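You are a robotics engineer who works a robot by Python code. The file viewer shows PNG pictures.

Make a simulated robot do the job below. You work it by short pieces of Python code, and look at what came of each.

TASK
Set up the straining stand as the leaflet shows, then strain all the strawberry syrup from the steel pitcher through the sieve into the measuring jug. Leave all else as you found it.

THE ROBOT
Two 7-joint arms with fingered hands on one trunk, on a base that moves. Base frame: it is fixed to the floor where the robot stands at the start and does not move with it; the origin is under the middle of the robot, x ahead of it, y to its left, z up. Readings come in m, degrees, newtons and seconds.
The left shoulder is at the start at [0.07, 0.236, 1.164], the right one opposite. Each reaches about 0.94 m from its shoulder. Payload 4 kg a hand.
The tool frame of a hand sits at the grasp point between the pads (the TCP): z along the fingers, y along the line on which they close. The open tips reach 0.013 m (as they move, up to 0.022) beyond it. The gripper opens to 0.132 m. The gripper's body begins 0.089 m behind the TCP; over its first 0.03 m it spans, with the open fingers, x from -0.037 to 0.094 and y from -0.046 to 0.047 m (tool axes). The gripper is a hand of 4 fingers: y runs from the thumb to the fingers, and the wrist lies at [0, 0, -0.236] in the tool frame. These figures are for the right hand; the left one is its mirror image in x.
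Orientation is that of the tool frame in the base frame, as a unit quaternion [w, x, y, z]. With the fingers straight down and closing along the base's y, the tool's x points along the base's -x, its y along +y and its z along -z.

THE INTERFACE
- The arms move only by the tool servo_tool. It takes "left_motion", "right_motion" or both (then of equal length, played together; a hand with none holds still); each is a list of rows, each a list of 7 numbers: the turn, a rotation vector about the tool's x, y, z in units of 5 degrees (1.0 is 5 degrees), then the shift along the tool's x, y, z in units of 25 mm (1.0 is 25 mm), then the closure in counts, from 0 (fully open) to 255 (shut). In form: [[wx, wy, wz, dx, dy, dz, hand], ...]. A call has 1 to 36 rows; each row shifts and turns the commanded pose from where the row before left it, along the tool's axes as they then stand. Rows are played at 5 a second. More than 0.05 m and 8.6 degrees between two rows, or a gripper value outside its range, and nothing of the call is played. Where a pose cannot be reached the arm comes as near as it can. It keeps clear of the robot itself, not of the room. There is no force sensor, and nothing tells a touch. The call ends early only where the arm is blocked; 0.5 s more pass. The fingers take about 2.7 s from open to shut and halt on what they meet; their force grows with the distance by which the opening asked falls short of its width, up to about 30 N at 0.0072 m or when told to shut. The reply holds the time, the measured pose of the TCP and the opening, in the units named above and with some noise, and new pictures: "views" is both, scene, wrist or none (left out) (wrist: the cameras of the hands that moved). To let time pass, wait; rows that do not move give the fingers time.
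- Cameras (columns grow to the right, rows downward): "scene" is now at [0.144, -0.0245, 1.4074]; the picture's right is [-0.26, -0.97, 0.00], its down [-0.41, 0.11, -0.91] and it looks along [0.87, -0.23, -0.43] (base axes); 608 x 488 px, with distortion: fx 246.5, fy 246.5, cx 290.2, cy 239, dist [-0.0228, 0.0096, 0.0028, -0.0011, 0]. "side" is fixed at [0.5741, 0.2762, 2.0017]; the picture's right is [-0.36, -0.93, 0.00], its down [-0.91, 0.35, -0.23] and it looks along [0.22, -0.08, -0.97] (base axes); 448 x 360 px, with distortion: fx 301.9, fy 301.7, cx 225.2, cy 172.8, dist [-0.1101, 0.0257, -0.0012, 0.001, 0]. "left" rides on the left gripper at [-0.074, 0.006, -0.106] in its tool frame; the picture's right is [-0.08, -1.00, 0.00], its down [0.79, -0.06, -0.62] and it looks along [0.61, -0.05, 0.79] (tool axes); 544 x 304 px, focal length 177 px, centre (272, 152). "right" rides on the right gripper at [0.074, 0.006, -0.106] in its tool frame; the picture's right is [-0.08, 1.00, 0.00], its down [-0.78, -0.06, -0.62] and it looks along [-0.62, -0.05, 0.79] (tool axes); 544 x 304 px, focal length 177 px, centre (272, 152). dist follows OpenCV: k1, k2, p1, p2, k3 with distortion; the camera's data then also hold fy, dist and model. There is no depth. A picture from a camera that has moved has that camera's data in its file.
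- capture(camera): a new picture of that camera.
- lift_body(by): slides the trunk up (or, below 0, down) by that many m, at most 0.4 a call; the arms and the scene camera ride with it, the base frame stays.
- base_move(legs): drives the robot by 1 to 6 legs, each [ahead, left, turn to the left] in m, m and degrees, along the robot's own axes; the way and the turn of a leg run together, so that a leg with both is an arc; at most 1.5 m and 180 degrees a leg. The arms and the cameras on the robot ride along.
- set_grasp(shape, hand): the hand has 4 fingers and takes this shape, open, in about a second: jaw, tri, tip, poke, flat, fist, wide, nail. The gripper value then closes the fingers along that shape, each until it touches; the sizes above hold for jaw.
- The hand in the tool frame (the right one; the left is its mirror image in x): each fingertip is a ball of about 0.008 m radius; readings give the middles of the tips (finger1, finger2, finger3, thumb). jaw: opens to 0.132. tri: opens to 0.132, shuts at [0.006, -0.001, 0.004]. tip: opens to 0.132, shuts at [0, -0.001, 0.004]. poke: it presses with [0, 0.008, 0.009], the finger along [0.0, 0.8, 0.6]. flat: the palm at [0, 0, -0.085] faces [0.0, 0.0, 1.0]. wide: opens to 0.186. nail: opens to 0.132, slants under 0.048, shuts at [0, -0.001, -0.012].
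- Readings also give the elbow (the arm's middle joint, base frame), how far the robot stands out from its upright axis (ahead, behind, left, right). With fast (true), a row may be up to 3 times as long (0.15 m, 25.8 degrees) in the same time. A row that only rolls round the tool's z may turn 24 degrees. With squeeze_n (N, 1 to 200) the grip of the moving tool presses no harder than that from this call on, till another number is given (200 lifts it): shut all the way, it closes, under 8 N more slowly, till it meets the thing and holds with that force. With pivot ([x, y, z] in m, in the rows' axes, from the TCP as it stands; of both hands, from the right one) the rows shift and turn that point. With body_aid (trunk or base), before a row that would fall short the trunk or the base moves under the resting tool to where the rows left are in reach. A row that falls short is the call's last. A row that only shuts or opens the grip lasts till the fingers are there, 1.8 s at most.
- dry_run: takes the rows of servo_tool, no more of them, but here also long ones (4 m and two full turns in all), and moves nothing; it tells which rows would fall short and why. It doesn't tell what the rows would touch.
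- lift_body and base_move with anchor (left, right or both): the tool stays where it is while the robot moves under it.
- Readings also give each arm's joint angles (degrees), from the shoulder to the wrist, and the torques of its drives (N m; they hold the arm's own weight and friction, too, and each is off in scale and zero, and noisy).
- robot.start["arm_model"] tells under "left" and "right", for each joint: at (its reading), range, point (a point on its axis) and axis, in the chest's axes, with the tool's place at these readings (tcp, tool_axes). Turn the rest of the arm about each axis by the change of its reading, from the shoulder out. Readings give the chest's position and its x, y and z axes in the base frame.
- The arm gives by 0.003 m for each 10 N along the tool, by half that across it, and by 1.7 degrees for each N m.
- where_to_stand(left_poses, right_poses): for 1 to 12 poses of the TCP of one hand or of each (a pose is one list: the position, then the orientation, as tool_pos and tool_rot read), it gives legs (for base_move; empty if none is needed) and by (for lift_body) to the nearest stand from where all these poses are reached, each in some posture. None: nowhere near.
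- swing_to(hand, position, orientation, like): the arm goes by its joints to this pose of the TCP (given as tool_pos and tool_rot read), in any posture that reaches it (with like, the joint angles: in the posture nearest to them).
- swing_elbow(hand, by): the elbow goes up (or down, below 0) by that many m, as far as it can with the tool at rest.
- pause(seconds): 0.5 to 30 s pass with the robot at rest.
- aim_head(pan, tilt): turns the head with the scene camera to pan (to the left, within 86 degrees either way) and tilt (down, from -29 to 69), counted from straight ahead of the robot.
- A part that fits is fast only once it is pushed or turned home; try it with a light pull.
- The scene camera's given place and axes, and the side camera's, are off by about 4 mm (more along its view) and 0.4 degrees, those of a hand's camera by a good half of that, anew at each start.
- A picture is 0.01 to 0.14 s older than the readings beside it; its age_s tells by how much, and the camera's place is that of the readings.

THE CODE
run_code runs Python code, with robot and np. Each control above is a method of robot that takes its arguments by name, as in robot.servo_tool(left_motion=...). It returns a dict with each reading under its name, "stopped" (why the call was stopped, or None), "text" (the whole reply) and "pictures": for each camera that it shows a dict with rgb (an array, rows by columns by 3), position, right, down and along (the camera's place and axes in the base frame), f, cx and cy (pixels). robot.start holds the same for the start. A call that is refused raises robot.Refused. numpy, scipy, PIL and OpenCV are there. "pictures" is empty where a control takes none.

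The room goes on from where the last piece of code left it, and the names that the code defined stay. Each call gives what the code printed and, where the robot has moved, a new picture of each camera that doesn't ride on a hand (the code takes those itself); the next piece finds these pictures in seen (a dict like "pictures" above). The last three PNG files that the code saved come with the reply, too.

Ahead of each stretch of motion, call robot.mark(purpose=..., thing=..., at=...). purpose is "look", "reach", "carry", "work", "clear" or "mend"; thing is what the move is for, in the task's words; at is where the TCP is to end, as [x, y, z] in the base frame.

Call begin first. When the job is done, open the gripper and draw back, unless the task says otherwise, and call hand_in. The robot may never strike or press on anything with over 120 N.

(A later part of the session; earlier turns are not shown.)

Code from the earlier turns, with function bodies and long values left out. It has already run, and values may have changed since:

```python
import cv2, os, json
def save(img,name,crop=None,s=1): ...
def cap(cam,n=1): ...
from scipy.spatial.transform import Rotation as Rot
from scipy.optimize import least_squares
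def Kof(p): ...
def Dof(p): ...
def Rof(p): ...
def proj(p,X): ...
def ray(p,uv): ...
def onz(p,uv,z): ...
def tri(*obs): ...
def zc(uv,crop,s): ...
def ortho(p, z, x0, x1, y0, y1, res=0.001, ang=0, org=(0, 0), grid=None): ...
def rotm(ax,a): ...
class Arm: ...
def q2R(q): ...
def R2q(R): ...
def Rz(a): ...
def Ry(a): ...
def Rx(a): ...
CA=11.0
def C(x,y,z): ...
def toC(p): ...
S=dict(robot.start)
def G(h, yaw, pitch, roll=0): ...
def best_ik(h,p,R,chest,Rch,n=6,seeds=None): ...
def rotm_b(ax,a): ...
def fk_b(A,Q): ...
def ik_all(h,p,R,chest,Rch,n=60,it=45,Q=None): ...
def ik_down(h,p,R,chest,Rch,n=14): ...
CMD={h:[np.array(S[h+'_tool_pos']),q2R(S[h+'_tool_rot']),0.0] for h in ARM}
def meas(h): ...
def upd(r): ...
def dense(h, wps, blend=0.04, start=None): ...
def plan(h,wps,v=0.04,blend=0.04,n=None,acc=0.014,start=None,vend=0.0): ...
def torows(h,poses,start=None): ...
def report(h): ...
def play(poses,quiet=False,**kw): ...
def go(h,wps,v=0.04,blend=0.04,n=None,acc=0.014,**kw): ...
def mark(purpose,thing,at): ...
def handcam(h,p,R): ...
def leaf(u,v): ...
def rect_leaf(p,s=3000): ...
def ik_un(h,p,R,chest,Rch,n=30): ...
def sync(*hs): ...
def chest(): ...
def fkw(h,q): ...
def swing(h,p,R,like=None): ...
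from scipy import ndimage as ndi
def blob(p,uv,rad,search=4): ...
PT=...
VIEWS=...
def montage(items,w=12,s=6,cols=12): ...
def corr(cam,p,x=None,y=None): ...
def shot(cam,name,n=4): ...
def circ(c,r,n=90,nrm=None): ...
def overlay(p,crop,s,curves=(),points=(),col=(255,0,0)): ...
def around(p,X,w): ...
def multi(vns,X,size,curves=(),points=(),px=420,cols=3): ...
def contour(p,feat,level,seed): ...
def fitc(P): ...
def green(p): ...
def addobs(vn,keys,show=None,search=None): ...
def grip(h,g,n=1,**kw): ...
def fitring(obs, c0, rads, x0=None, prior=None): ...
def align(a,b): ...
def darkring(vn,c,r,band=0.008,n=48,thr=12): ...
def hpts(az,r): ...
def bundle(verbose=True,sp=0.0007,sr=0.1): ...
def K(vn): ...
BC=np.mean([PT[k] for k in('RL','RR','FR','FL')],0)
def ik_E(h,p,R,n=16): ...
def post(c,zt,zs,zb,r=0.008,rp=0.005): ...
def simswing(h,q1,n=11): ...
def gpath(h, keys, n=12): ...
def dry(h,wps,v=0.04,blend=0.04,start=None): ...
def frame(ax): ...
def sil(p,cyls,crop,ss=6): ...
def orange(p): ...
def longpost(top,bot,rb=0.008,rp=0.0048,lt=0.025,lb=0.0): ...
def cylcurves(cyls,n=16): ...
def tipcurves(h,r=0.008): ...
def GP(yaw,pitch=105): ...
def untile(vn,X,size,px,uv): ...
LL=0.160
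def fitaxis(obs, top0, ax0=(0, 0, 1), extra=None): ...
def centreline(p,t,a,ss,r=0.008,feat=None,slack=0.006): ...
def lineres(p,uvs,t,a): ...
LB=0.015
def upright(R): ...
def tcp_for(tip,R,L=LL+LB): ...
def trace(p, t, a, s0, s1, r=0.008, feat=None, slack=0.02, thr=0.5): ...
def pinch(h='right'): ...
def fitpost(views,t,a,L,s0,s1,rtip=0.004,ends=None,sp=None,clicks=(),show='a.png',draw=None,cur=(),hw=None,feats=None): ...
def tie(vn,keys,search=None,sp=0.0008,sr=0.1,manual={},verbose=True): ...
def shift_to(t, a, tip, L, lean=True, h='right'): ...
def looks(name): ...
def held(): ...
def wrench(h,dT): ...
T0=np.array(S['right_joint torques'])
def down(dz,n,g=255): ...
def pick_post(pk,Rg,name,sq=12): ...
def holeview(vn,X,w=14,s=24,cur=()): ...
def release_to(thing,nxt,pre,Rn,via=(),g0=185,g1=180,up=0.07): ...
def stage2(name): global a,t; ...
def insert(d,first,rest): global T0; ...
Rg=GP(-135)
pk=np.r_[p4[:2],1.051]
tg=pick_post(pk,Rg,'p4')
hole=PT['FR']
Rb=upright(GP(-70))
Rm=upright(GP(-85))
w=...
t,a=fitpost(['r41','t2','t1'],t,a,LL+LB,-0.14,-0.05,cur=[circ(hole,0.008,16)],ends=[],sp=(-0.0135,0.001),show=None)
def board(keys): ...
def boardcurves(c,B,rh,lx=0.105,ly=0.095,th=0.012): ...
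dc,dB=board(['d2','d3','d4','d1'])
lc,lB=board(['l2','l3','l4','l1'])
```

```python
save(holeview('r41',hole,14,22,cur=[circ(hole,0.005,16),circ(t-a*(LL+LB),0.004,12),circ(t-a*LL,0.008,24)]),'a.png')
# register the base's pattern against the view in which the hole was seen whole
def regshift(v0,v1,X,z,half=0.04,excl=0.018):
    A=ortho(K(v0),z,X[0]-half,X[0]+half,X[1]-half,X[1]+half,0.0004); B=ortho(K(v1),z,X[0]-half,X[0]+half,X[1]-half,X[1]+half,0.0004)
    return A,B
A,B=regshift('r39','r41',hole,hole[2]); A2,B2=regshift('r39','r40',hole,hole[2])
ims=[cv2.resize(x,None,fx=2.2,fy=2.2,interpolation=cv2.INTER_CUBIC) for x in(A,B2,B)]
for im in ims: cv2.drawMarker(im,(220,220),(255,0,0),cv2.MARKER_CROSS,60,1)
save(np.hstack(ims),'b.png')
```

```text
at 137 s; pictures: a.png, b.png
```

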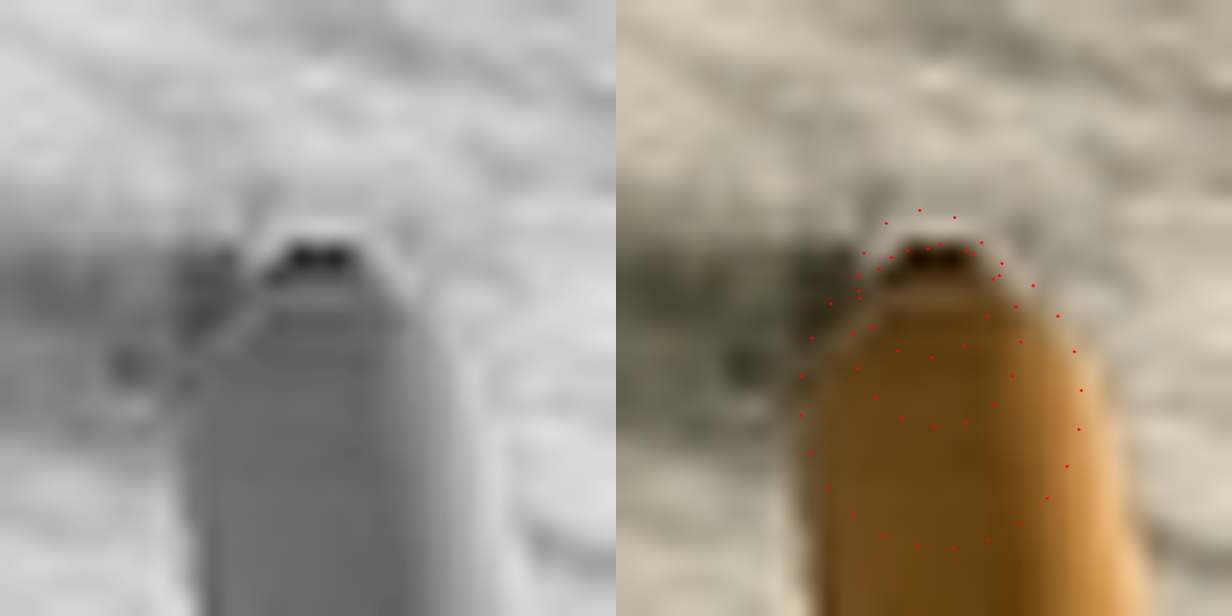

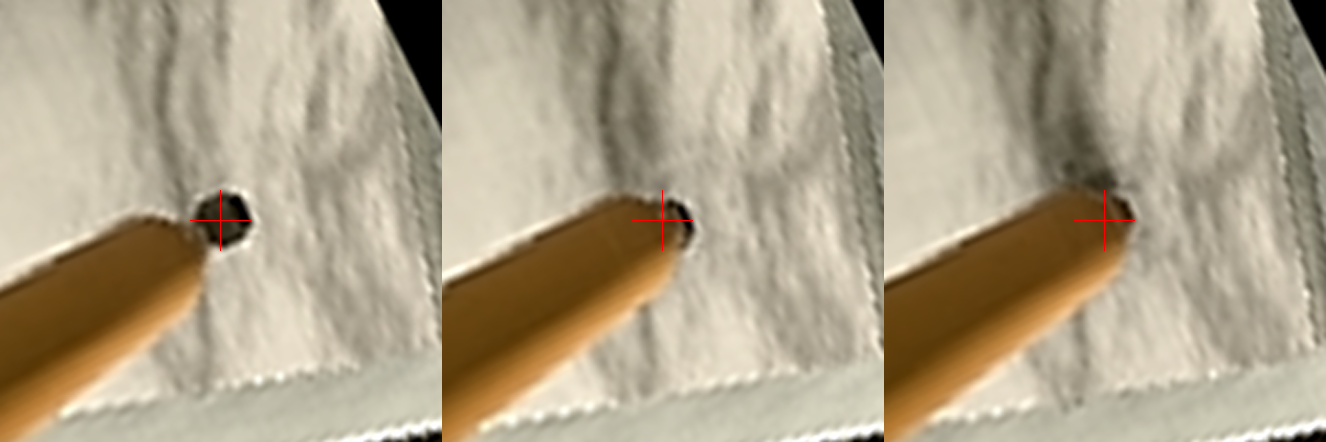

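```python
mark('mend','fourth long post',CMD['right'][0]-[0,0,0.014])
pc,Rc,_=CMD['right']; d=Rz(CA-70)@[0.0014,0,0]
r=play({'right':[(pc+[0,0,0.004],Rc,255),(pc+d+[0,0,0.007],Rc,255)]}); print(wrench('right',np.array(S['right_joint torques'])-T0))
looks('r42'); t,a=held()
t,a=fitpost(['r42','t2','t1'],t,a,LL+LB,-0.14,-0.05,ends=['r42'],sp=(-0.0133,0.001),show=None)
save(holeview('r42',hole,14,20,cur=[circ(hole,0.005,16),circ(t-a*(LL+LB),0.004,12),circ(t-a*LL,0.008,24)]),'a.png')
```

```text
right C pos [ 0.5428 -0.2997  1.073 ] err mm [-0.5  1.1 -1.9] rot err [-0.2 -0.3 -0.1] open 0.0132 q [113.7, 55.2, -120.4, 125.9, -63.6, 15.9, -32.5] t 137.7
[-0.5892  0.2458 -1.3088]
{'r42': (12, np.float64(0.63)), 't2': (14, np.float64(0.14)), 't1': (8, np.float64(-0.24))} cost 4.8 tip [ 0.5381 -0.2988  0.9069] lean [0.3 0.3] tool t [-0.0053  0.0036 -0.0076] a [-0.2553  0.0647 -0.9647] pinch off [-1.5  2.7  0.6] s -0.0133
at 138 s; pictures: scene, side, a.png
```

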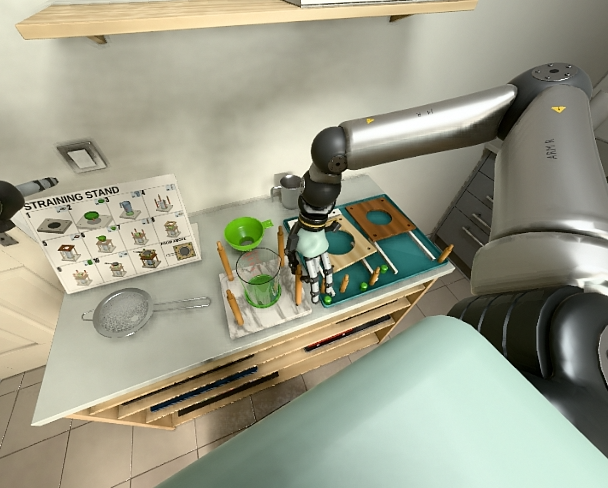

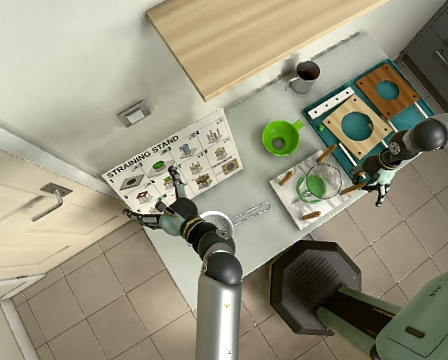

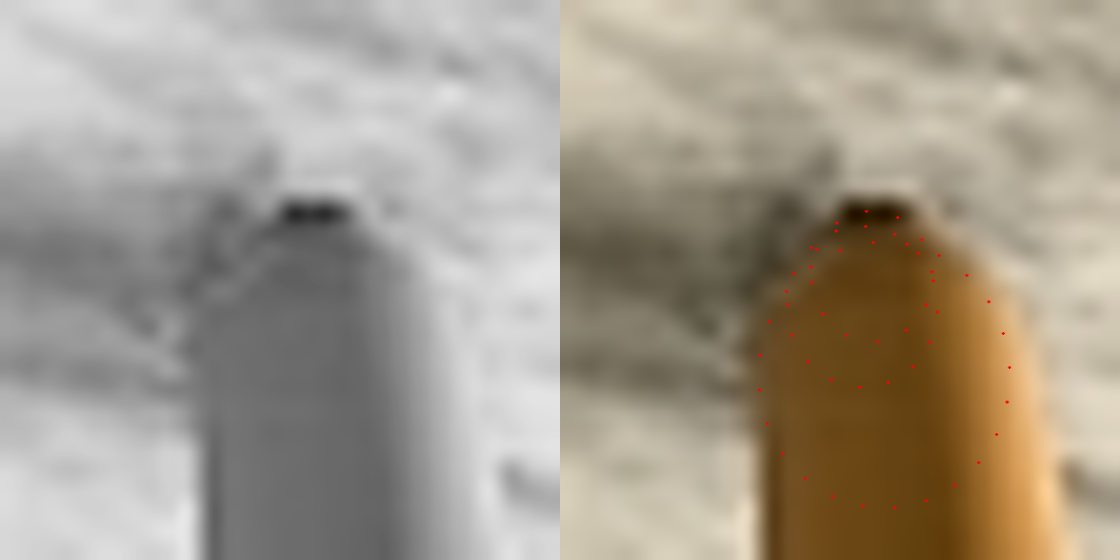

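```python
ok=insert(Rz(CA-70)@[0.0004,0,0],0.007,0.0145)
looks('r43'); t,a=held()
t,a=fitpost(['r43','t2','t1'],t,a,LL+LB,-0.14,-0.05,ends=[],sp=(-0.0135,0.001),show=None)
save(holeview('r43',hole,14,20,cur=[circ(hole,0.005,16),circ(t-a*LL,0.008,24)]),'a.png')
```

```text
right C pos [ 0.5412 -0.299   1.0706] err mm [-2.3  2.2  2.7] rot err [-0.1 -0.6 -0.1] open 0.0133 q [113.2, 55.2, -120.4, 125.6, -63.3, 15.5, -32.9] t 139.1
force [-0.0026  0.1428 12.1245] [[0.0232, 0.0771, 0.0028], [-0.0003, 0.015, 0.0041], [-0.0235, 0.0783, 0.0024], [-0.0003, -0.0142, 0.003]]
{'r43': (11, np.float64(0.71)), 't2': (14, np.float64(0.18)), 't1': (6, np.float64(-0.26))} cost 6.3 tip [ 0.5372 -0.2989  0.9058] lean [0.5 0.4] tool t [-0.0046  0.0025 -0.0092] a [-0.2556  0.0559 -0.9652] pinch off [-0.9  1.3  0.3] s -0.0135
at 139 s; pictures: scene, side, a.png
```

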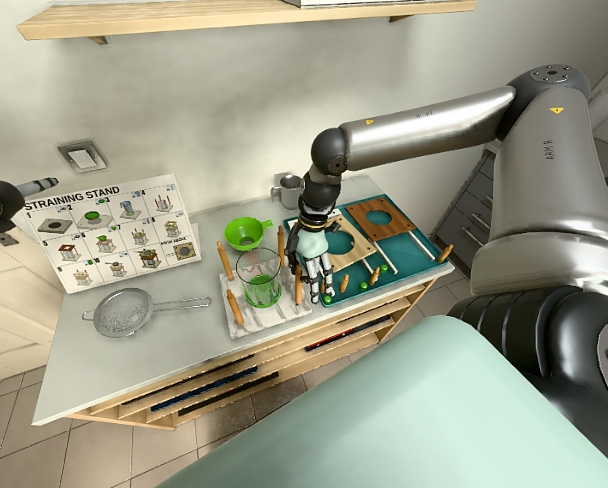

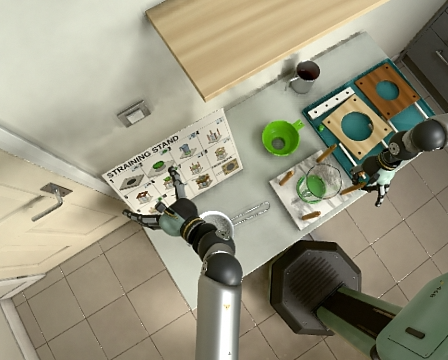

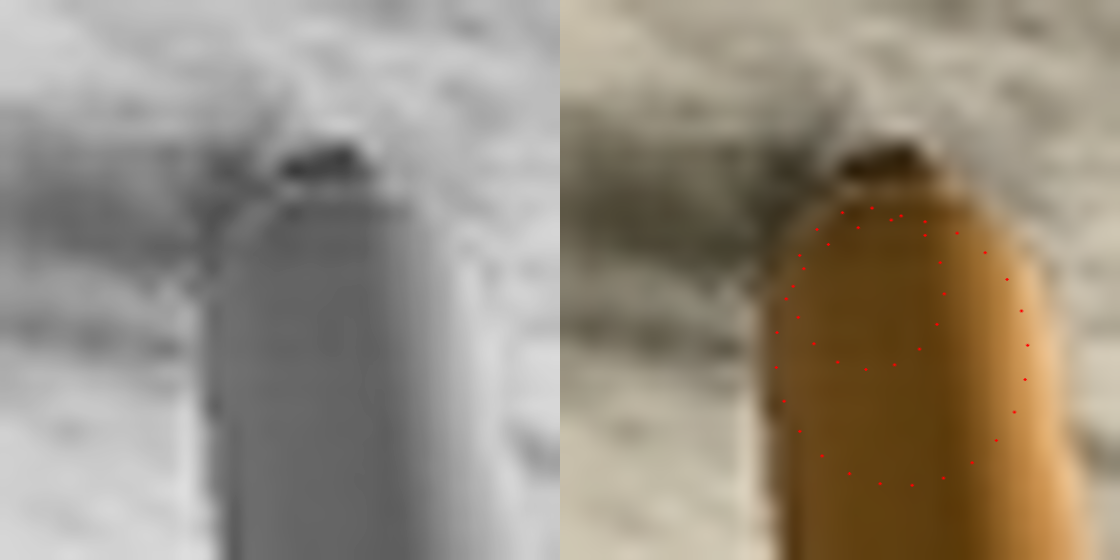

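```python
def marble(v0,v1,X,half=0.05,region=None):
    # shift (base frame) by which the plane's pattern in v1 lies off that in v0
    res=0.0005; ims=[];ms=[]
    for v in(v0,v1):
        p=K(v); A=ortho(p,X[2],X[0]-half,X[0]+half,X[1]-half,X[1]+half,res).astype(np.float32); g=A.mean(2)
        m=(g>90)&((A[...,0]-A[...,2])/(A[...,0]+A[...,2]+1)<0.17)&(np.abs(A[...,1]-0.5*(A[...,0]+A[...,2]))<9)
        if region is not None:
            xs=np.arange(X[0]+half,X[0]-half,-res)[:g.shape[0]]; ys=np.arange(X[1]+half,X[1]-half,-res)[:g.shape[1]]; Yg,Xg=np.meshgrid(ys,xs); m&=region(Xg,Yg)
        m=ndi.binary_erosion(m,iterations=6); w=m.astype(np.float32); lo=ndi.gaussian_filter(g*w,8)/(ndi.gaussian_filter(w,8)+1e-3); ims.append(ndi.gaussian_filter(g,1.5)-lo); ms.append(m)
    best=[]
    for dy in range(-12,13):
        for dx in range(-12,13):
            B=np.roll(ims[1],(-dy,-dx),(0,1)); m=ms[0]&np.roll(ms[1],(-dy,-dx),(0,1)); a_,b_=ims[0][m],B[m]; best.append((a_@b_)/np.sqrt((a_@a_)*(b_@b_)))
    Z=np.array(best).reshape(25,25); i,j=np.unravel_index(Z.argmax(),Z.shape); i=np.clip(i,1,23); j=np.clip(j,1,23)
    di=0.5*(Z[i-1,j]-Z[i+1,j])/(Z[i-1,j]-2*Z[i,j]+Z[i+1,j]); dj=0.5*(Z[i,j-1]-Z[i,j+1])/(Z[i,j-1]-2*Z[i,j]+Z[i,j+1])
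    return np.array([-(i+di-12)*res,-(j+dj-12)*res,0]),Z.max()
bx=(PT['RL']-PT['FL'])/0.15; by_=(PT['RL']-PT['RR'])/0.17
onbase=lambda X,Y:(np.abs((X-BC[0])*bx[0]+(Y-BC[1])*bx[1])<0.097)&(np.abs((X-BC[0])*by_[0]+(Y-BC[1])*by_[1])<0.117)
T=[]
for v in('r39','r40','r41','r42','r43'):
    s_,q=marble('r39',v,hole,region=onbase); p=K(v); u=proj(p,hole+s_)[0]; print(v,toC(s_)*1000,round(q,2),'hole px',u)
    im=overlay(p,(248,36,274,66),10,[circ(hole+s_,0.005,24)]); T.append(np.clip(255*(im/255.)**0.7,0,255).astype(np.uint8))
save(np.hstack(T),'a.png')
```

```text
r39 [0. 0. 0.] 1.0 hole px [259.9891  40.7768]
r40 [-1.3372  0.1749  0.    ] 0.9 hole px [261.6864  46.7083]
r41 [-0.9357  1.6102  0.    ] 0.84 hole px [262.4892  48.3216]
r42 [-0.6934  0.9302  0.    ] 0.83 hole px [261.9733  49.7671]
r43 [-0.8079 -0.174   0.    ] 0.82 hole px [262.5734  50.0298]
at 139 s; pictures: a.png
```

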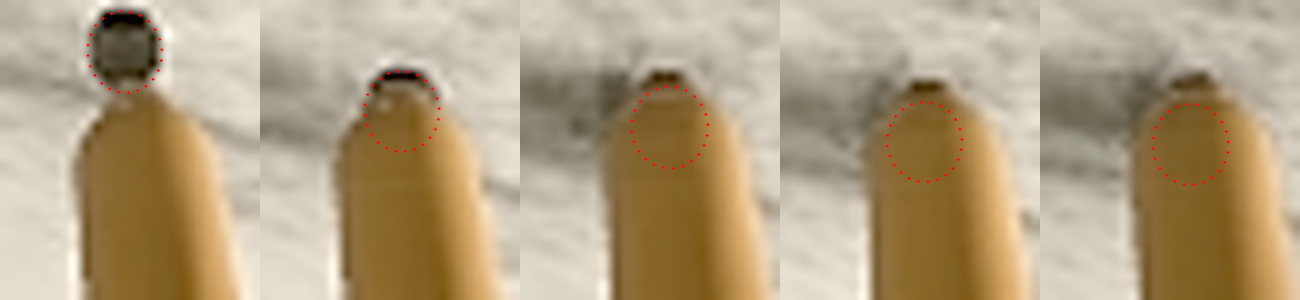

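```python
pc,Rc,_=CMD['right']; d=Rz(CA+110)@[0.0038,0,0]
r=play({'right':[(pc+[0,0,0.005],Rc,255),(pc+d*0.5+[0,0,0.008],Rc,255),(pc+d+[0,0,0.008],Rc,255)]})
looks('r44')
T=[]
for v in('r39','r40','r42','r44'):
    s_,q=marble('r39',v,hole,region=onbase); p=K(v); u=proj(p,hole+s_)[0]; print(v,toC(s_)*1000,round(q,2),'hole px',u)
    im=overlay(p,(250,36,274,62),13,[circ(hole+s_,0.005,24)]); T.append(np.clip(255*(im/255.)**0.7,0,255).astype(np.uint8))
save(np.hstack(T),'a.png')
```

```text
right C pos [ 0.5409 -0.2982  1.0756] err mm [-1.2 -0.6 -0.3] rot err [-0.2 -0.4 -0.2] open 0.0135 q [113.6, 54.9, -119.8, 126.2, -63.8, 16.0, -31.8] t 139.9
r39 [0. 0. 0.] 1.0 hole px [259.9891  40.7768]
r40 [-1.3372  0.1749  0.    ] 0.9 hole px [261.6864  46.7083]
r42 [-0.6934  0.9302  0.    ] 0.83 hole px [261.9733  49.7671]
r44 [-0.2765  1.8889  0.    ] 0.84 hole px [261.3985  46.3465]
at 140 s; pictures: scene, side, a.png
```

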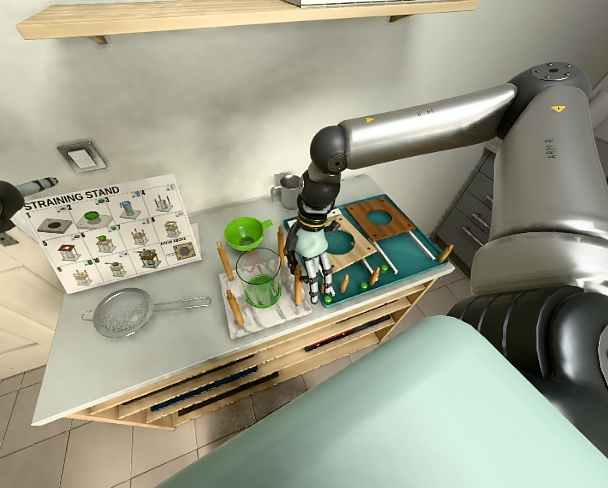

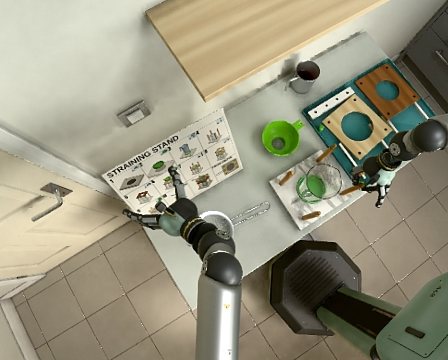

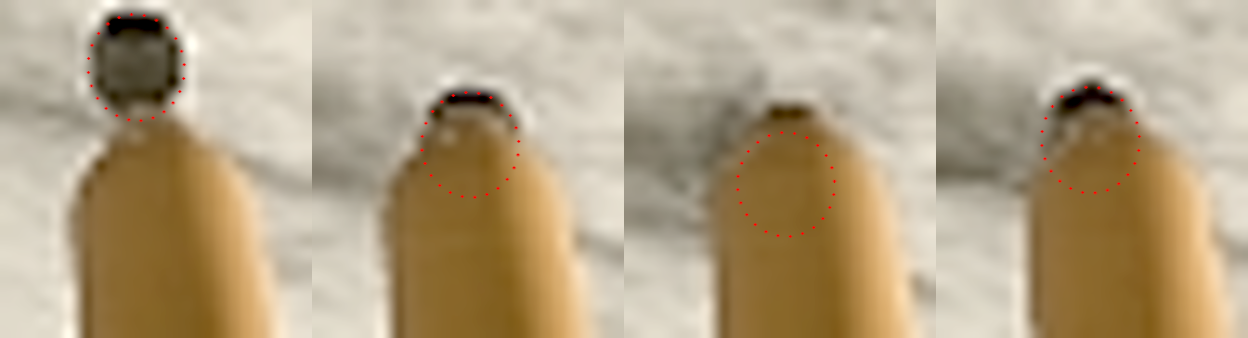

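```python
ok=insert(-CMD['right'][1][:,1]*0.0004+Rz(CA+110)@[0.0003,0,0],0.009,0.0145)
looks('r45')
save(holeview('r45',hole,14,20,cur=[circ(hole,0.008,24)]),'a.png')
```

```text
right C pos [ 0.5403 -0.2969  1.0663] err mm [-2.2  0.2 -0.6] rot err [-0.2 -0.4 -0.2] open 0.0135 q [112.2, 54.6, -120.1, 125.8, -63.0, 14.7, -32.2] t 141.4
force [ 0.3562  1.137  -2.271 ] [[0.0232, 0.0771, 0.0028], [-0.0001, 0.0147, 0.0056], [-0.0235, 0.0783, 0.0024], [0.0, -0.0157, 0.0026]]
right C pos [ 0.541  -0.2966  1.0542] err mm [-1.5  0.6  1.8] rot err [-0.1 -0.4 -0.4] open 0.0134 q [110.5, 54.4, -120.6, 125.1, -62.1, 13.3, -33.1] t 142.5
[[0.0232, 0.0771, 0.0028], [-0.0001, 0.0147, 0.0056], [-0.0235, 0.0783, 0.0024], [-0.0002, -0.0139, 0.0027]] force [ 0.1969 -1.5074  6.2809]
at 143 s; pictures: scene, side, a.png
```

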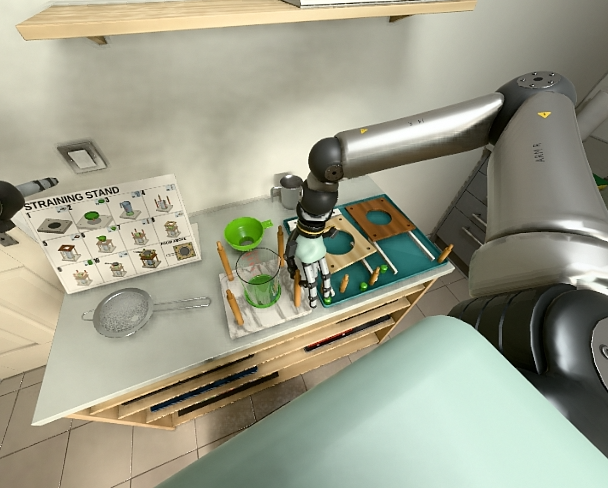

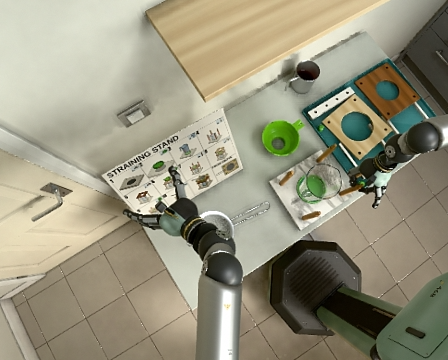

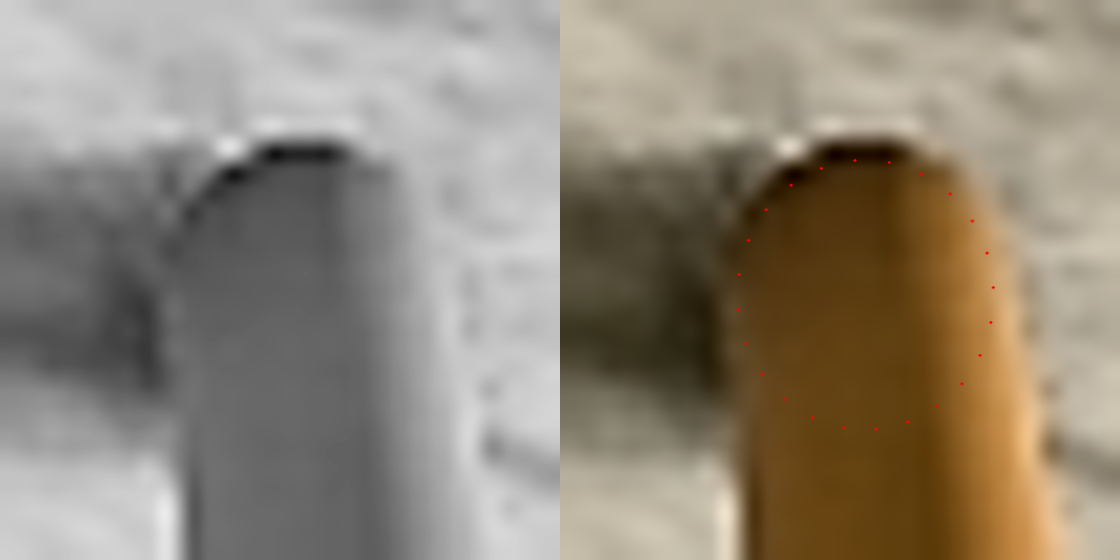

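```python
def boardgrip(c,B,rh,lx=0.105,dth=0.0058,dfi=0.0042,side=-1):
    # fingers on the outer edge at side*long axis, thumb in the big hole
    u=B[:,0]*side; n=B[:,2]
    f=c+u*(lx+0.008)-n*dfi; th=c+u*(rh-0.009)-n*dth
    y=(f-th)/np.linalg.norm(f-th); x=np.cross(y,-n); x/=np.linalg.norm(x); R=np.c_[x,y,np.cross(x,y)]
    w=np.linalg.norm(f-th); R=R@Rx(-np.degrees(0.0018/w))
    return (f+th)/2-R@np.array([0,-0.001,0.0042]),R
pb,Rb_=boardgrip(dc,dB,0.047); print(toC(pb),toC(Rb_.T))
pc,Rc,_=CMD['right']; mark('clear','fourth long post',pc+[0,0,0.08])
grip('right',185,1)
go('right',[(pc+[0,0,0.08],Rc,140)],v=0.03)
r=upd(robot.set_grasp(shape='jaw',hand='right')); CMD['right'][2]=0
w=[(C(0.63,-0.55,1.12),G('right',-85,95),40),(pb-Rb_[:,2]*0.13,Rb_,90),(pb-Rb_[:,2]*0.075,Rb_,95)]
if dry('right',w+[(pb,Rb_)]):
    mark('reach','dark board',pb); go('right',w,blend=0.07)
    p=shot('right','r46',4); shot('scene','sc6',8); shot('side','sd6',8)
    save(overlay(p,(0,0,544,304),2.4,boardcurves(dc,dB,0.047,th=0.01)),'a.png')
    POST={k:PT[k]+[0,0,0.188] for k in('RL','RR','FR','FL')}
    save(multi(['sc6','sd6'],BC+[0,0,0.12],0.16,[circ(x,0.004,10) for x in POST.values()],px=650),'b.png')
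```

```text
[ 0.7011 -0.7375  0.9086] [[ 0.0001 -1.      0.0006]
 [-0.991   0.      0.1339]
 [-0.1339 -0.0006 -0.991 ]]
open 0.037 [[0.0234, 0.102, -0.0109], [0.0002, 0.0258, 0.0049], [-0.0228, 0.1027, -0.012], [-0.0002, -0.0285, 0.004]] t 144.2
right C pos [ 0.5399 -0.2972  1.1311] err mm [-2.5 -0.  -1.3] rot err [-0.1 -0.4 -0.2] open 0.0588 q [119.3, 56.0, -115.4, 127.5, -68.9, 23.1, -29.8] t 145.9
19 rows: every row is in reach
right C pos [ 0.7102 -0.7388  0.9819] err mm [-1.  -1.3 -1. ] rot err [ 0.  -0.1 -0.2] open 0.0826 q [91.5, 47.1, -141.7, 31.1, -68.8, 42.1, -92.7] t 151.4
at 151 s; pictures: scene, side, a.png, b.png
```

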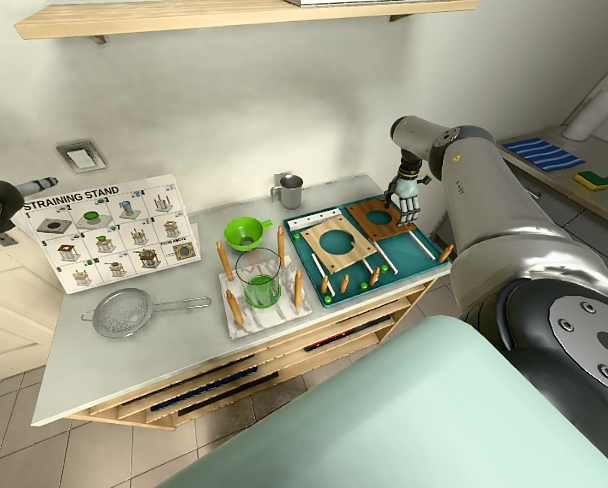

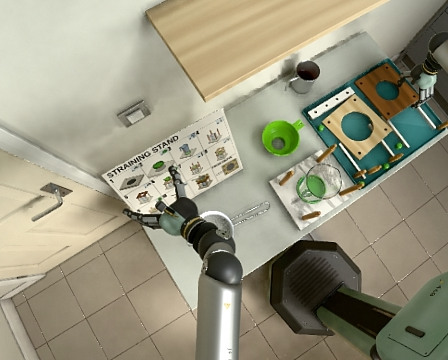

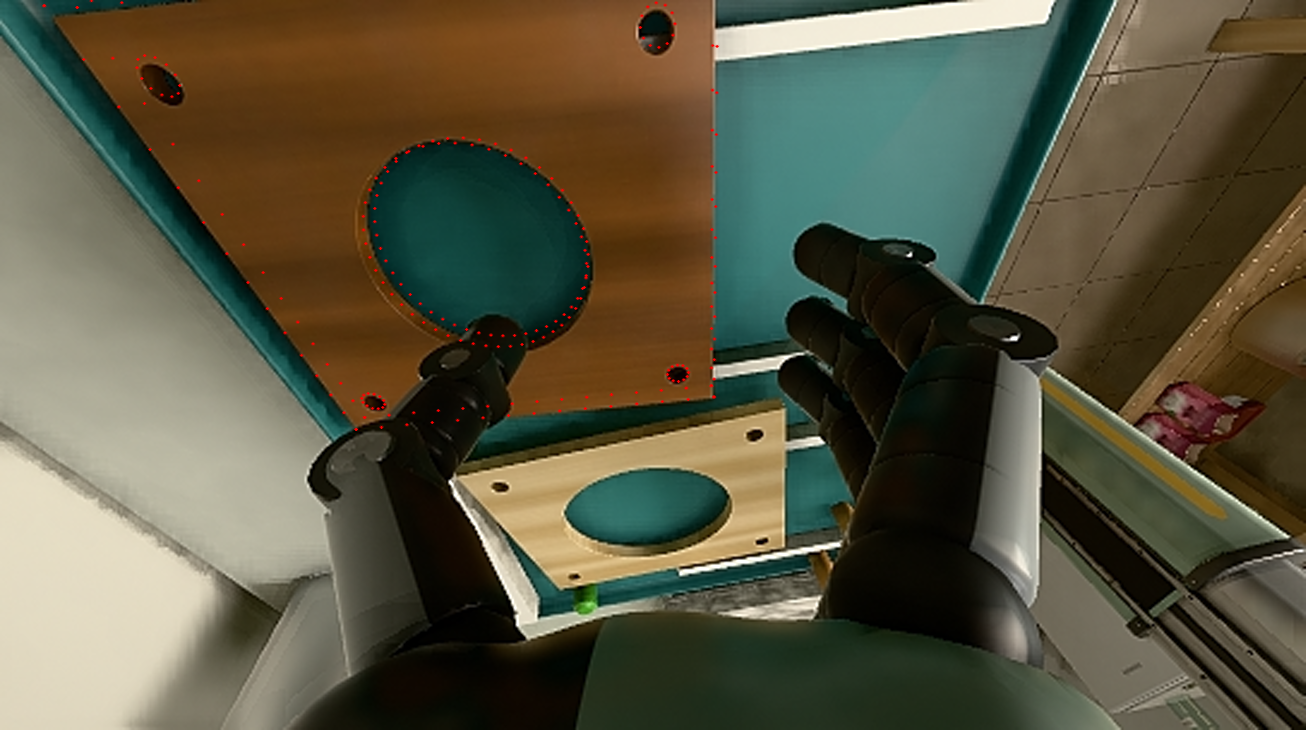

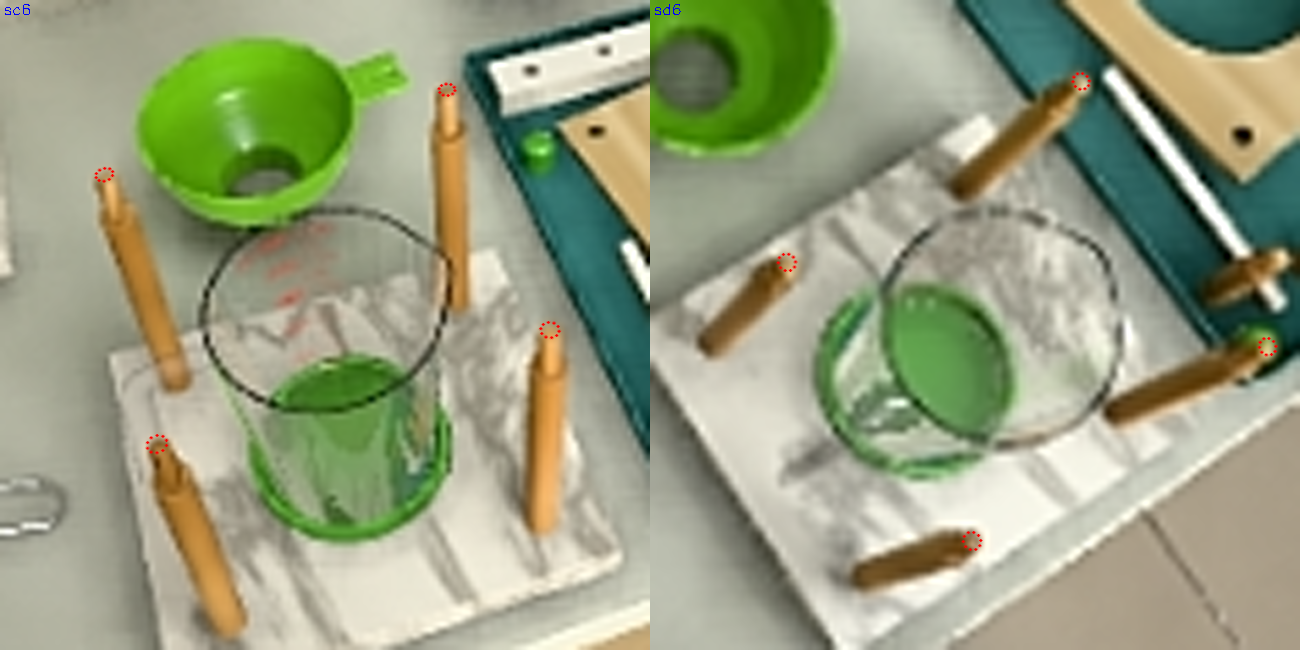

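```python
p=tie('r46',['d1','d2','d3','d4','l1','l2','l3','l4'],search=3,sp=0.0015,sr=0.2)
def truepose(vn,h='right'):
    # tool pose implied by the tied camera
    cam,p0=VIEWS[vn]; a=corr(cam,p0); b=K(vn); D=Rof(b)@Rof(a).T; pt,Rt=meas(h)
    return b['position']+D@(pt-a['position']),D@Rt
tp_,tR=truepose('r46'); off=tp_-CMD['right'][0]; print('true - commanded',toC(off)*1000,'true-read',toC(tp_-meas('right')[0])*1000)
save(overlay(p,(10,0,330,200),4,boardcurves(dc,dB,0.048,th=0.01)),'a.png')
pb,Rb_=boardgrip(dc,dB,0.048)
r=go('right',[(pb-off*0.7,Rb_,95)],v=0.02,acc=0.006); print(S['right_fingertips'])
shot('right','r47',4); p=tie('r47',['d3','d4','d2'],search=3,sp=0.0015,sr=0.2)
tp_,tR=truepose('r47')
print('tips in board axes',[np.round(dB.T@(tp_+tR@np.array(x)-dc)*1000,1) for x in S['right_fingertips']])
save(overlay(p,(60,0,460,280),3,boardcurves(dc,dB,0.048,th=0.01)),'b.png')
```

```text
r46 d1 (array([0.68, 0.96]), np.float64(0.96))
r46 d2 (array([2.79, 4.13]), np.float64(0.99))
r46 d3 (array([-0.16,  1.12]), np.float64(1.0))
r46 d4 (array([-0.27,  0.78]), np.float64(0.98))
r46 l1 (array([0.45, 0.1 ]), np.float64(0.97))
r46 l2 (array([0.38, 0.44]), np.float64(0.95))
r46 l3 (array([-0.28,  0.52]), np.float64(0.94))
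r46 l4 (array([-0.12,  0.21]), np.float64(0.97))
true - commanded [-1.3856 -2.6197 -0.2408] true-read [-0.383  -1.3118  0.7519]
right C pos [ 0.7002 -0.7345  0.9099] err mm [-1.4  1.2  1.1] rot err [ 0.   0.  -0.2] open 0.0826 q [79.0, 44.5, -138.0, 24.8, -60.3, 44.0, -88.6] t 153.4
[[0.0236, 0.0492, 0.0047], [0.0003, 0.049, 0.0052], [-0.023, 0.0493, 0.0048], [-0.0002, -0.051, 0.0037]]
r47 d3 None
r47 d4 (array([0.03, 0.87]), np.float64(0.98))
r47 d2 None
tips in board axes [array([-126.8,  -20.9,   -2.6]), array([-126.6,    2.4,   -3.1]), array([-126.8,   25.7,   -2.6]), array([-26.6,   2.6,  -6.2])]
at 153 s; pictures: scene, side, a.png, b.png
```

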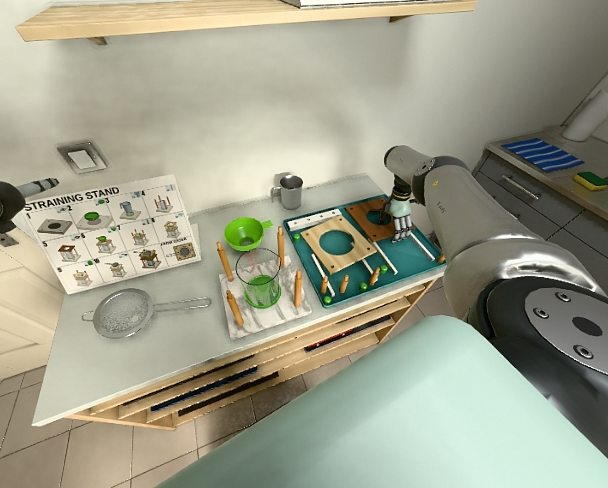

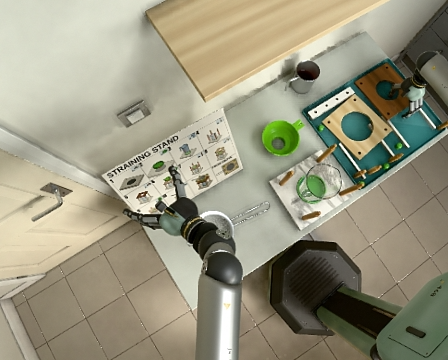

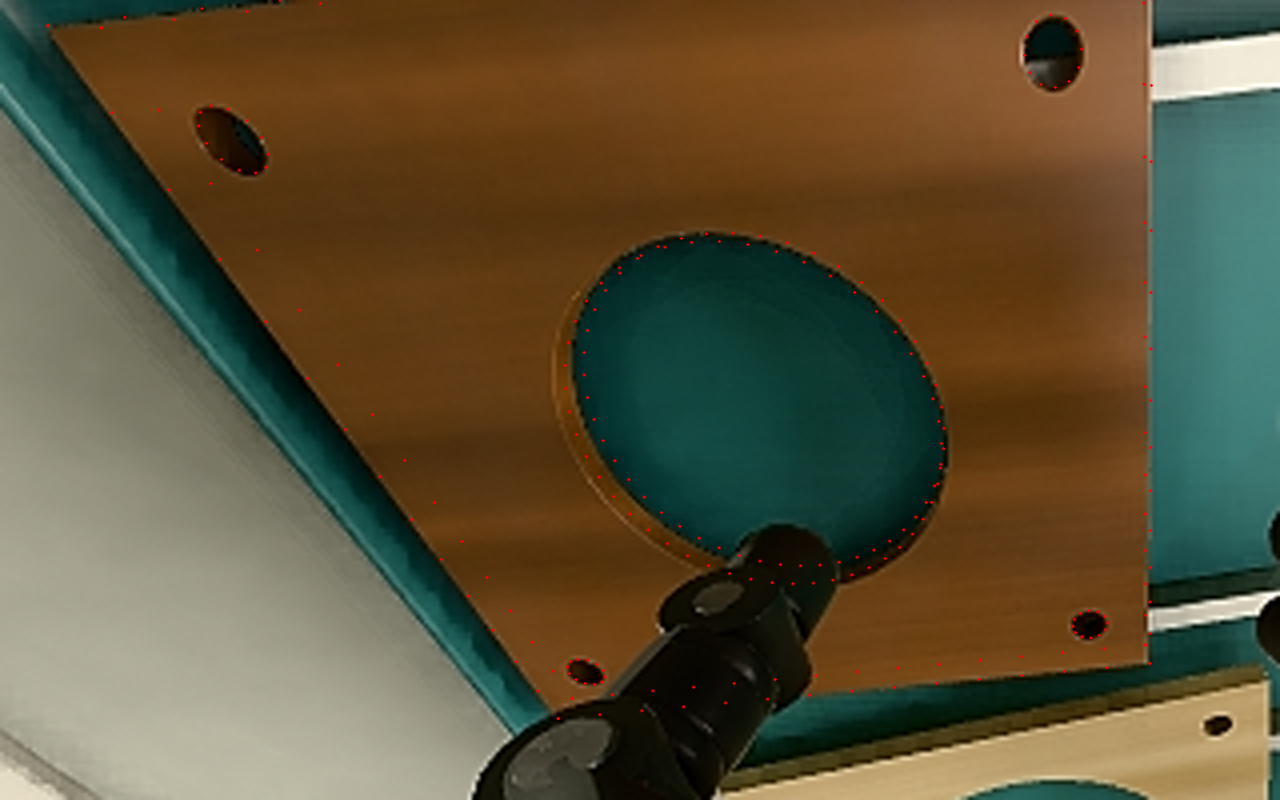

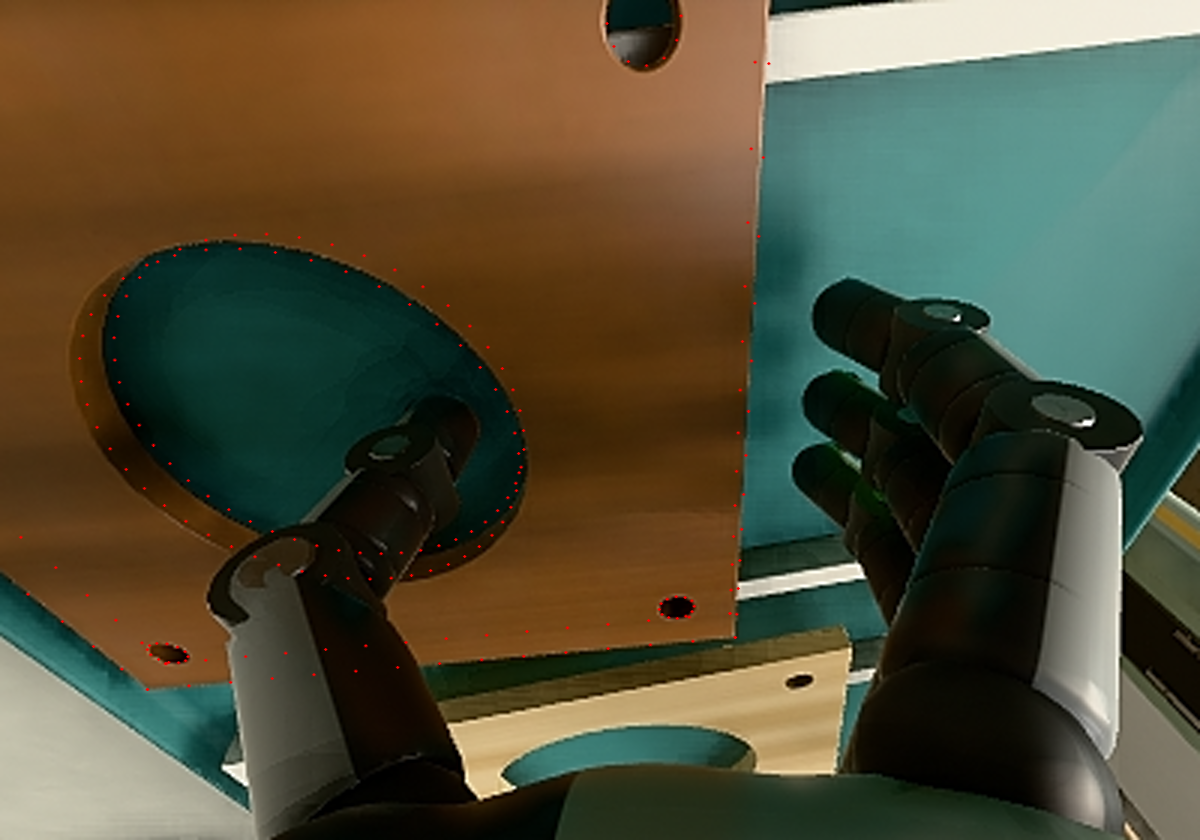

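```python
r=grip('right',255,1,squeeze_n=28)
shot('right','r48',2)
T0=np.array(S['right_joint torques'])
pc,Rc,_=CMD['right']
mark('carry','dark board',BC+[0,0,0.17]-by_*0.076)
r=go('right',[(pc+C(-0.004,0,0.045),Rc)],v=0.012,acc=0.004); print(S['right_fingertips'],wrench('right',np.array(S['right_joint torques'])-T0))
looks('r49')
save(np.vstack([overlay(K(v),(0,0,460,260),2.3) for v in('r48','r49')]),'a.png')
```

```text
open 0.0488 [[0.023, 0.0299, 0.0053], [0.0001, 0.0303, 0.0051], [-0.0226, 0.0304, 0.0063], [-0.0001, -0.0367, 0.0029]] t 155.7
right C pos [ 0.6942 -0.7357  0.9532] err mm [-3.4  0.  -0.6] rot err [ 0.1  0.3 -0.4] open 0.0491 q [88.1, 50.4, -133.9, 34.8, -68.4, 34.9, -92.4] t 157.6
[[0.023, 0.0299, 0.0053], [0.0001, 0.0303, 0.0051], [-0.0226, 0.0304, 0.0063], [-0.0001, -0.0367, 0.0029]] [-1.5372 -0.9579  0.337 ]
at 158 s; pictures: scene, side, a.png
```

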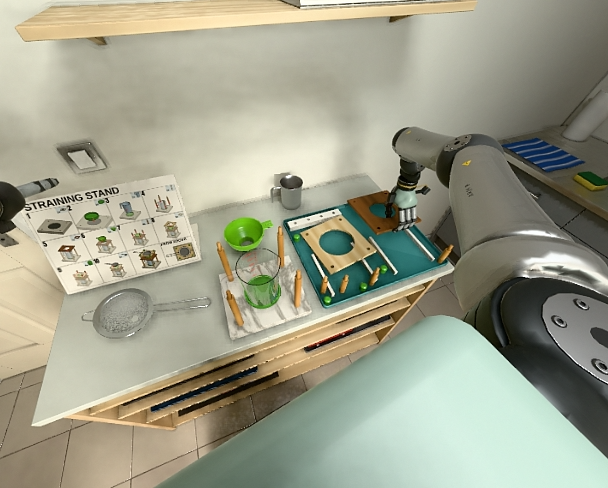

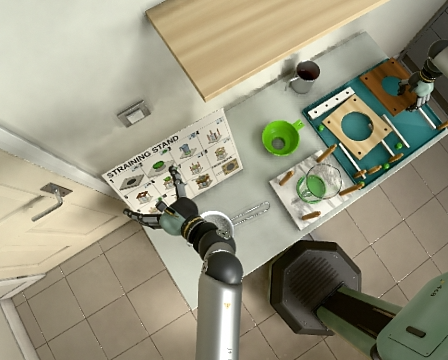

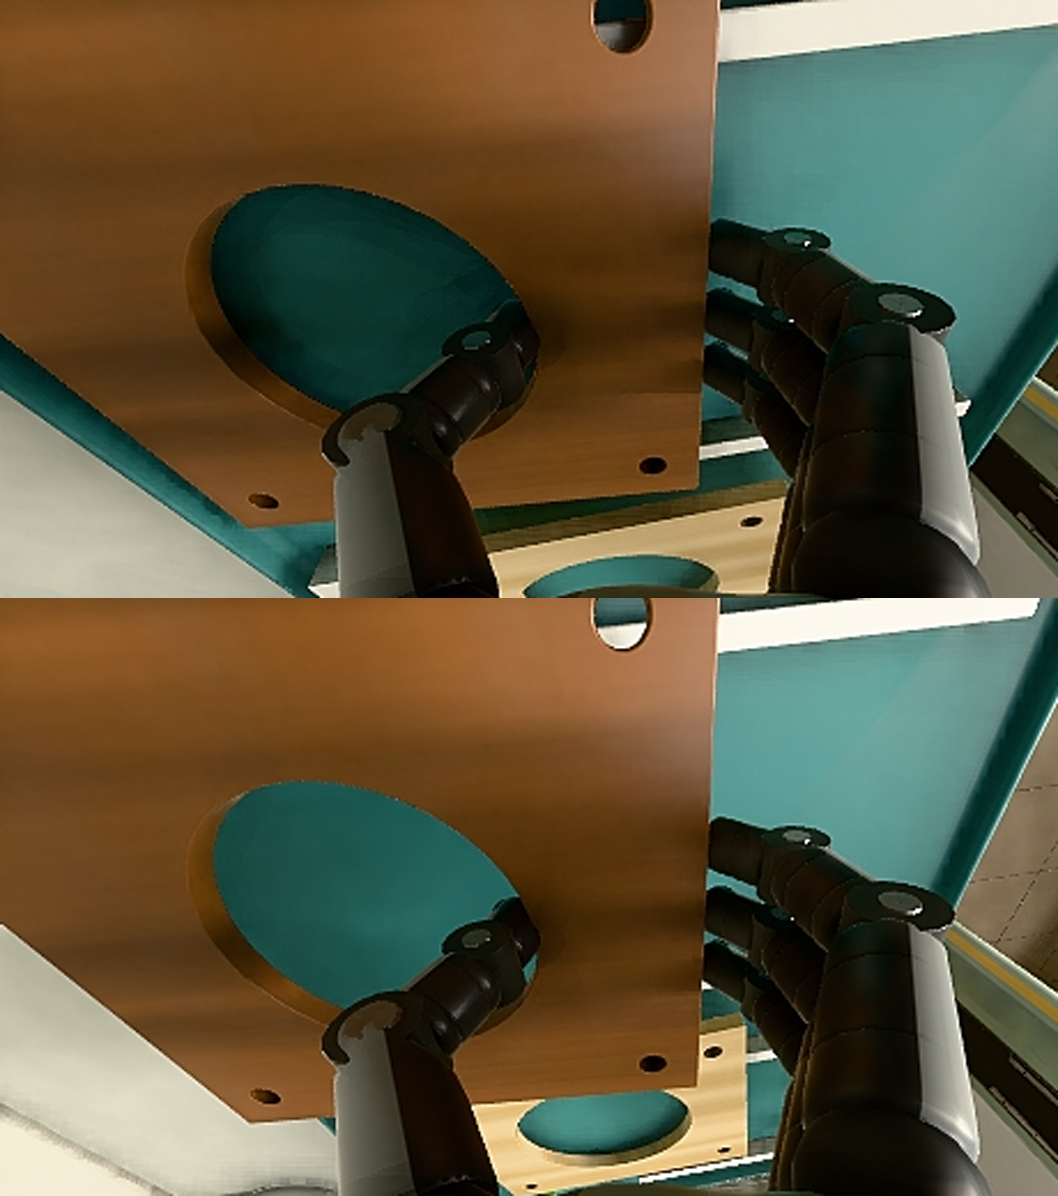

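```python
def fitboard(c,B,pts=(),rings=(),lines=(),rh=0.049,free_r=False,prior=(0.005,3)):
    # pts: (view,(u,v) in board axes,pixel,sd); rings: (view,pixels,(u,v),radius or None); lines: (view,pixels,(u0,v0),(u1,v1))
    def un(x): return c+x[:3],Rot.from_rotvec(x[3:6]).as_matrix()@B
    cams={v:K(v) for v in {o[0] for o in list(pts)+list(rings)+list(lines)}}
    def f(x):
        c_,B_=un(x); res=[x[:3]/prior[0],x[3:6]/np.radians(prior[1]),[(x[6]-rh)/(0.002 if free_r else 0.0001)]]
        for v,uv,px,sd in pts: res.append((proj(cams[v],c_+B_[:,:2]@uv)[0]-px)/sd)
        for v,px,uv,r_ in rings:
            q=proj(cams[v],circ(c_+B_[:,:2]@uv,r_ or x[6],360,B_)); d=np.linalg.norm(np.array(px)[:,None]-q[None],axis=2); j=d.argmin(1); t_=q[(j+1)%360]-q[j-1]; t_/=np.linalg.norm(t_,axis=1)[:,None]; e=px-q[j]; res.append((e[:,0]*t_[:,1]-e[:,1]*t_[:,0])/0.6)
        for v,px,a_,b_ in lines:
            A_=c_+B_[:,:2]@a_; res.append(lineres(cams[v],px,A_,c_+B_[:,:2]@b_-A_)/0.6)
        return np.concatenate(res)
    s=least_squares(f,np.r_[np.zeros(6),rh],x_scale=0.001,loss='soft_l1'); c_,B_=un(s.x); print('cost %.1f'%s.cost,'r %.4f'%s.x[6],'centre',toC(c_),'normal',toC(B_[:,2]),'azim %.2f'%np.degrees(np.arctan2(*toC(B_[:,0])[1::-1])))
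    return c_,B_
HO={'d1':(0.085,0.075),'d2':(0.085,-0.075),'d3':(-0.085,-0.075),'d4':(-0.085,0.075)}
z9=lambda q:zc(np.array(q,float)-[0,598],(0,0),2.3)
pt,Rt=meas('right'); c0=dc+(pt-truepose('r47')[0])
handobs=lambda v:dict(pts=[(v,HO['d4'],z9((653,1064)),0.4),(v,HO['d1'],z9((264,1097)),0.4),(v,(-0.105,0.095),z9((697,1086)),0.6),(v,(0.105,0.095),z9((248,1122)),0.6)],
   rings=[(v,z9([(310,780),(400,799),(470,845),(520,900),(187,868),(205,940),(260,995),(240,793)]),(0,0),None),(v,z9([(622,651),(591,610),(653,610)]),HO['d3'],0.006)],lines=[(v,z9([(719,620),(712,800),(699,1050)]),(-0.105,0),(-0.105,0.1))])
c1,B1=fitboard(c0,dB,free_r=True,**handobs('r49'))
HB=dict(c=Rt.T@(c1-pt),B=Rt.T@B1); print(HB)
BB=np.c_[by_/np.linalg.norm(by_),-bx/np.linalg.norm(bx),[0,0,1.]]; U,_,V=np.linalg.svd(BB); BB=U@V
def tcp_board(c,B): R=B@HB['B'].T; return np.array(c)-R@HB['c'],R
ZP=BC[2]+0.188
def Bz(az): return Rz(CA+az)
w=[tcp_board(C(0.76,-0.72,1.03),Bz(8)),tcp_board(C(0.70,-0.55,1.14),Bz(40)),tcp_board(C(0.63,-0.30,1.15),Bz(80)),tcp_board(np.r_[BC[:2],ZP+0.01+0.045],BB),tcp_board(np.r_[BC[:2],ZP+0.01+0.014],BB)]
dry('right',w+[tcp_board(np.r_[BC[:2],ZP-0.02],BB)])
save(overlay(K('r49'),(0,0,460,260),2.6,boardcurves(c1,B1,0.049,th=0.01)),'a.png')
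```

```text
cost 18.0 r 0.0501 centre [ 0.773  -0.7383  0.9474] normal [0.0985 0.0052 0.9951] azim -0.02
{'c': array([ 0.0021, -0.0789, -0.0053]), 'B': array([[-0.0056, -1.    , -0.0061],
       [-0.9991,  0.0054,  0.042 ],
       [-0.042 ,  0.0063, -0.9991]])}
20 rows: every row is in reach
at 158 s; pictures: scene, side, a.png
```

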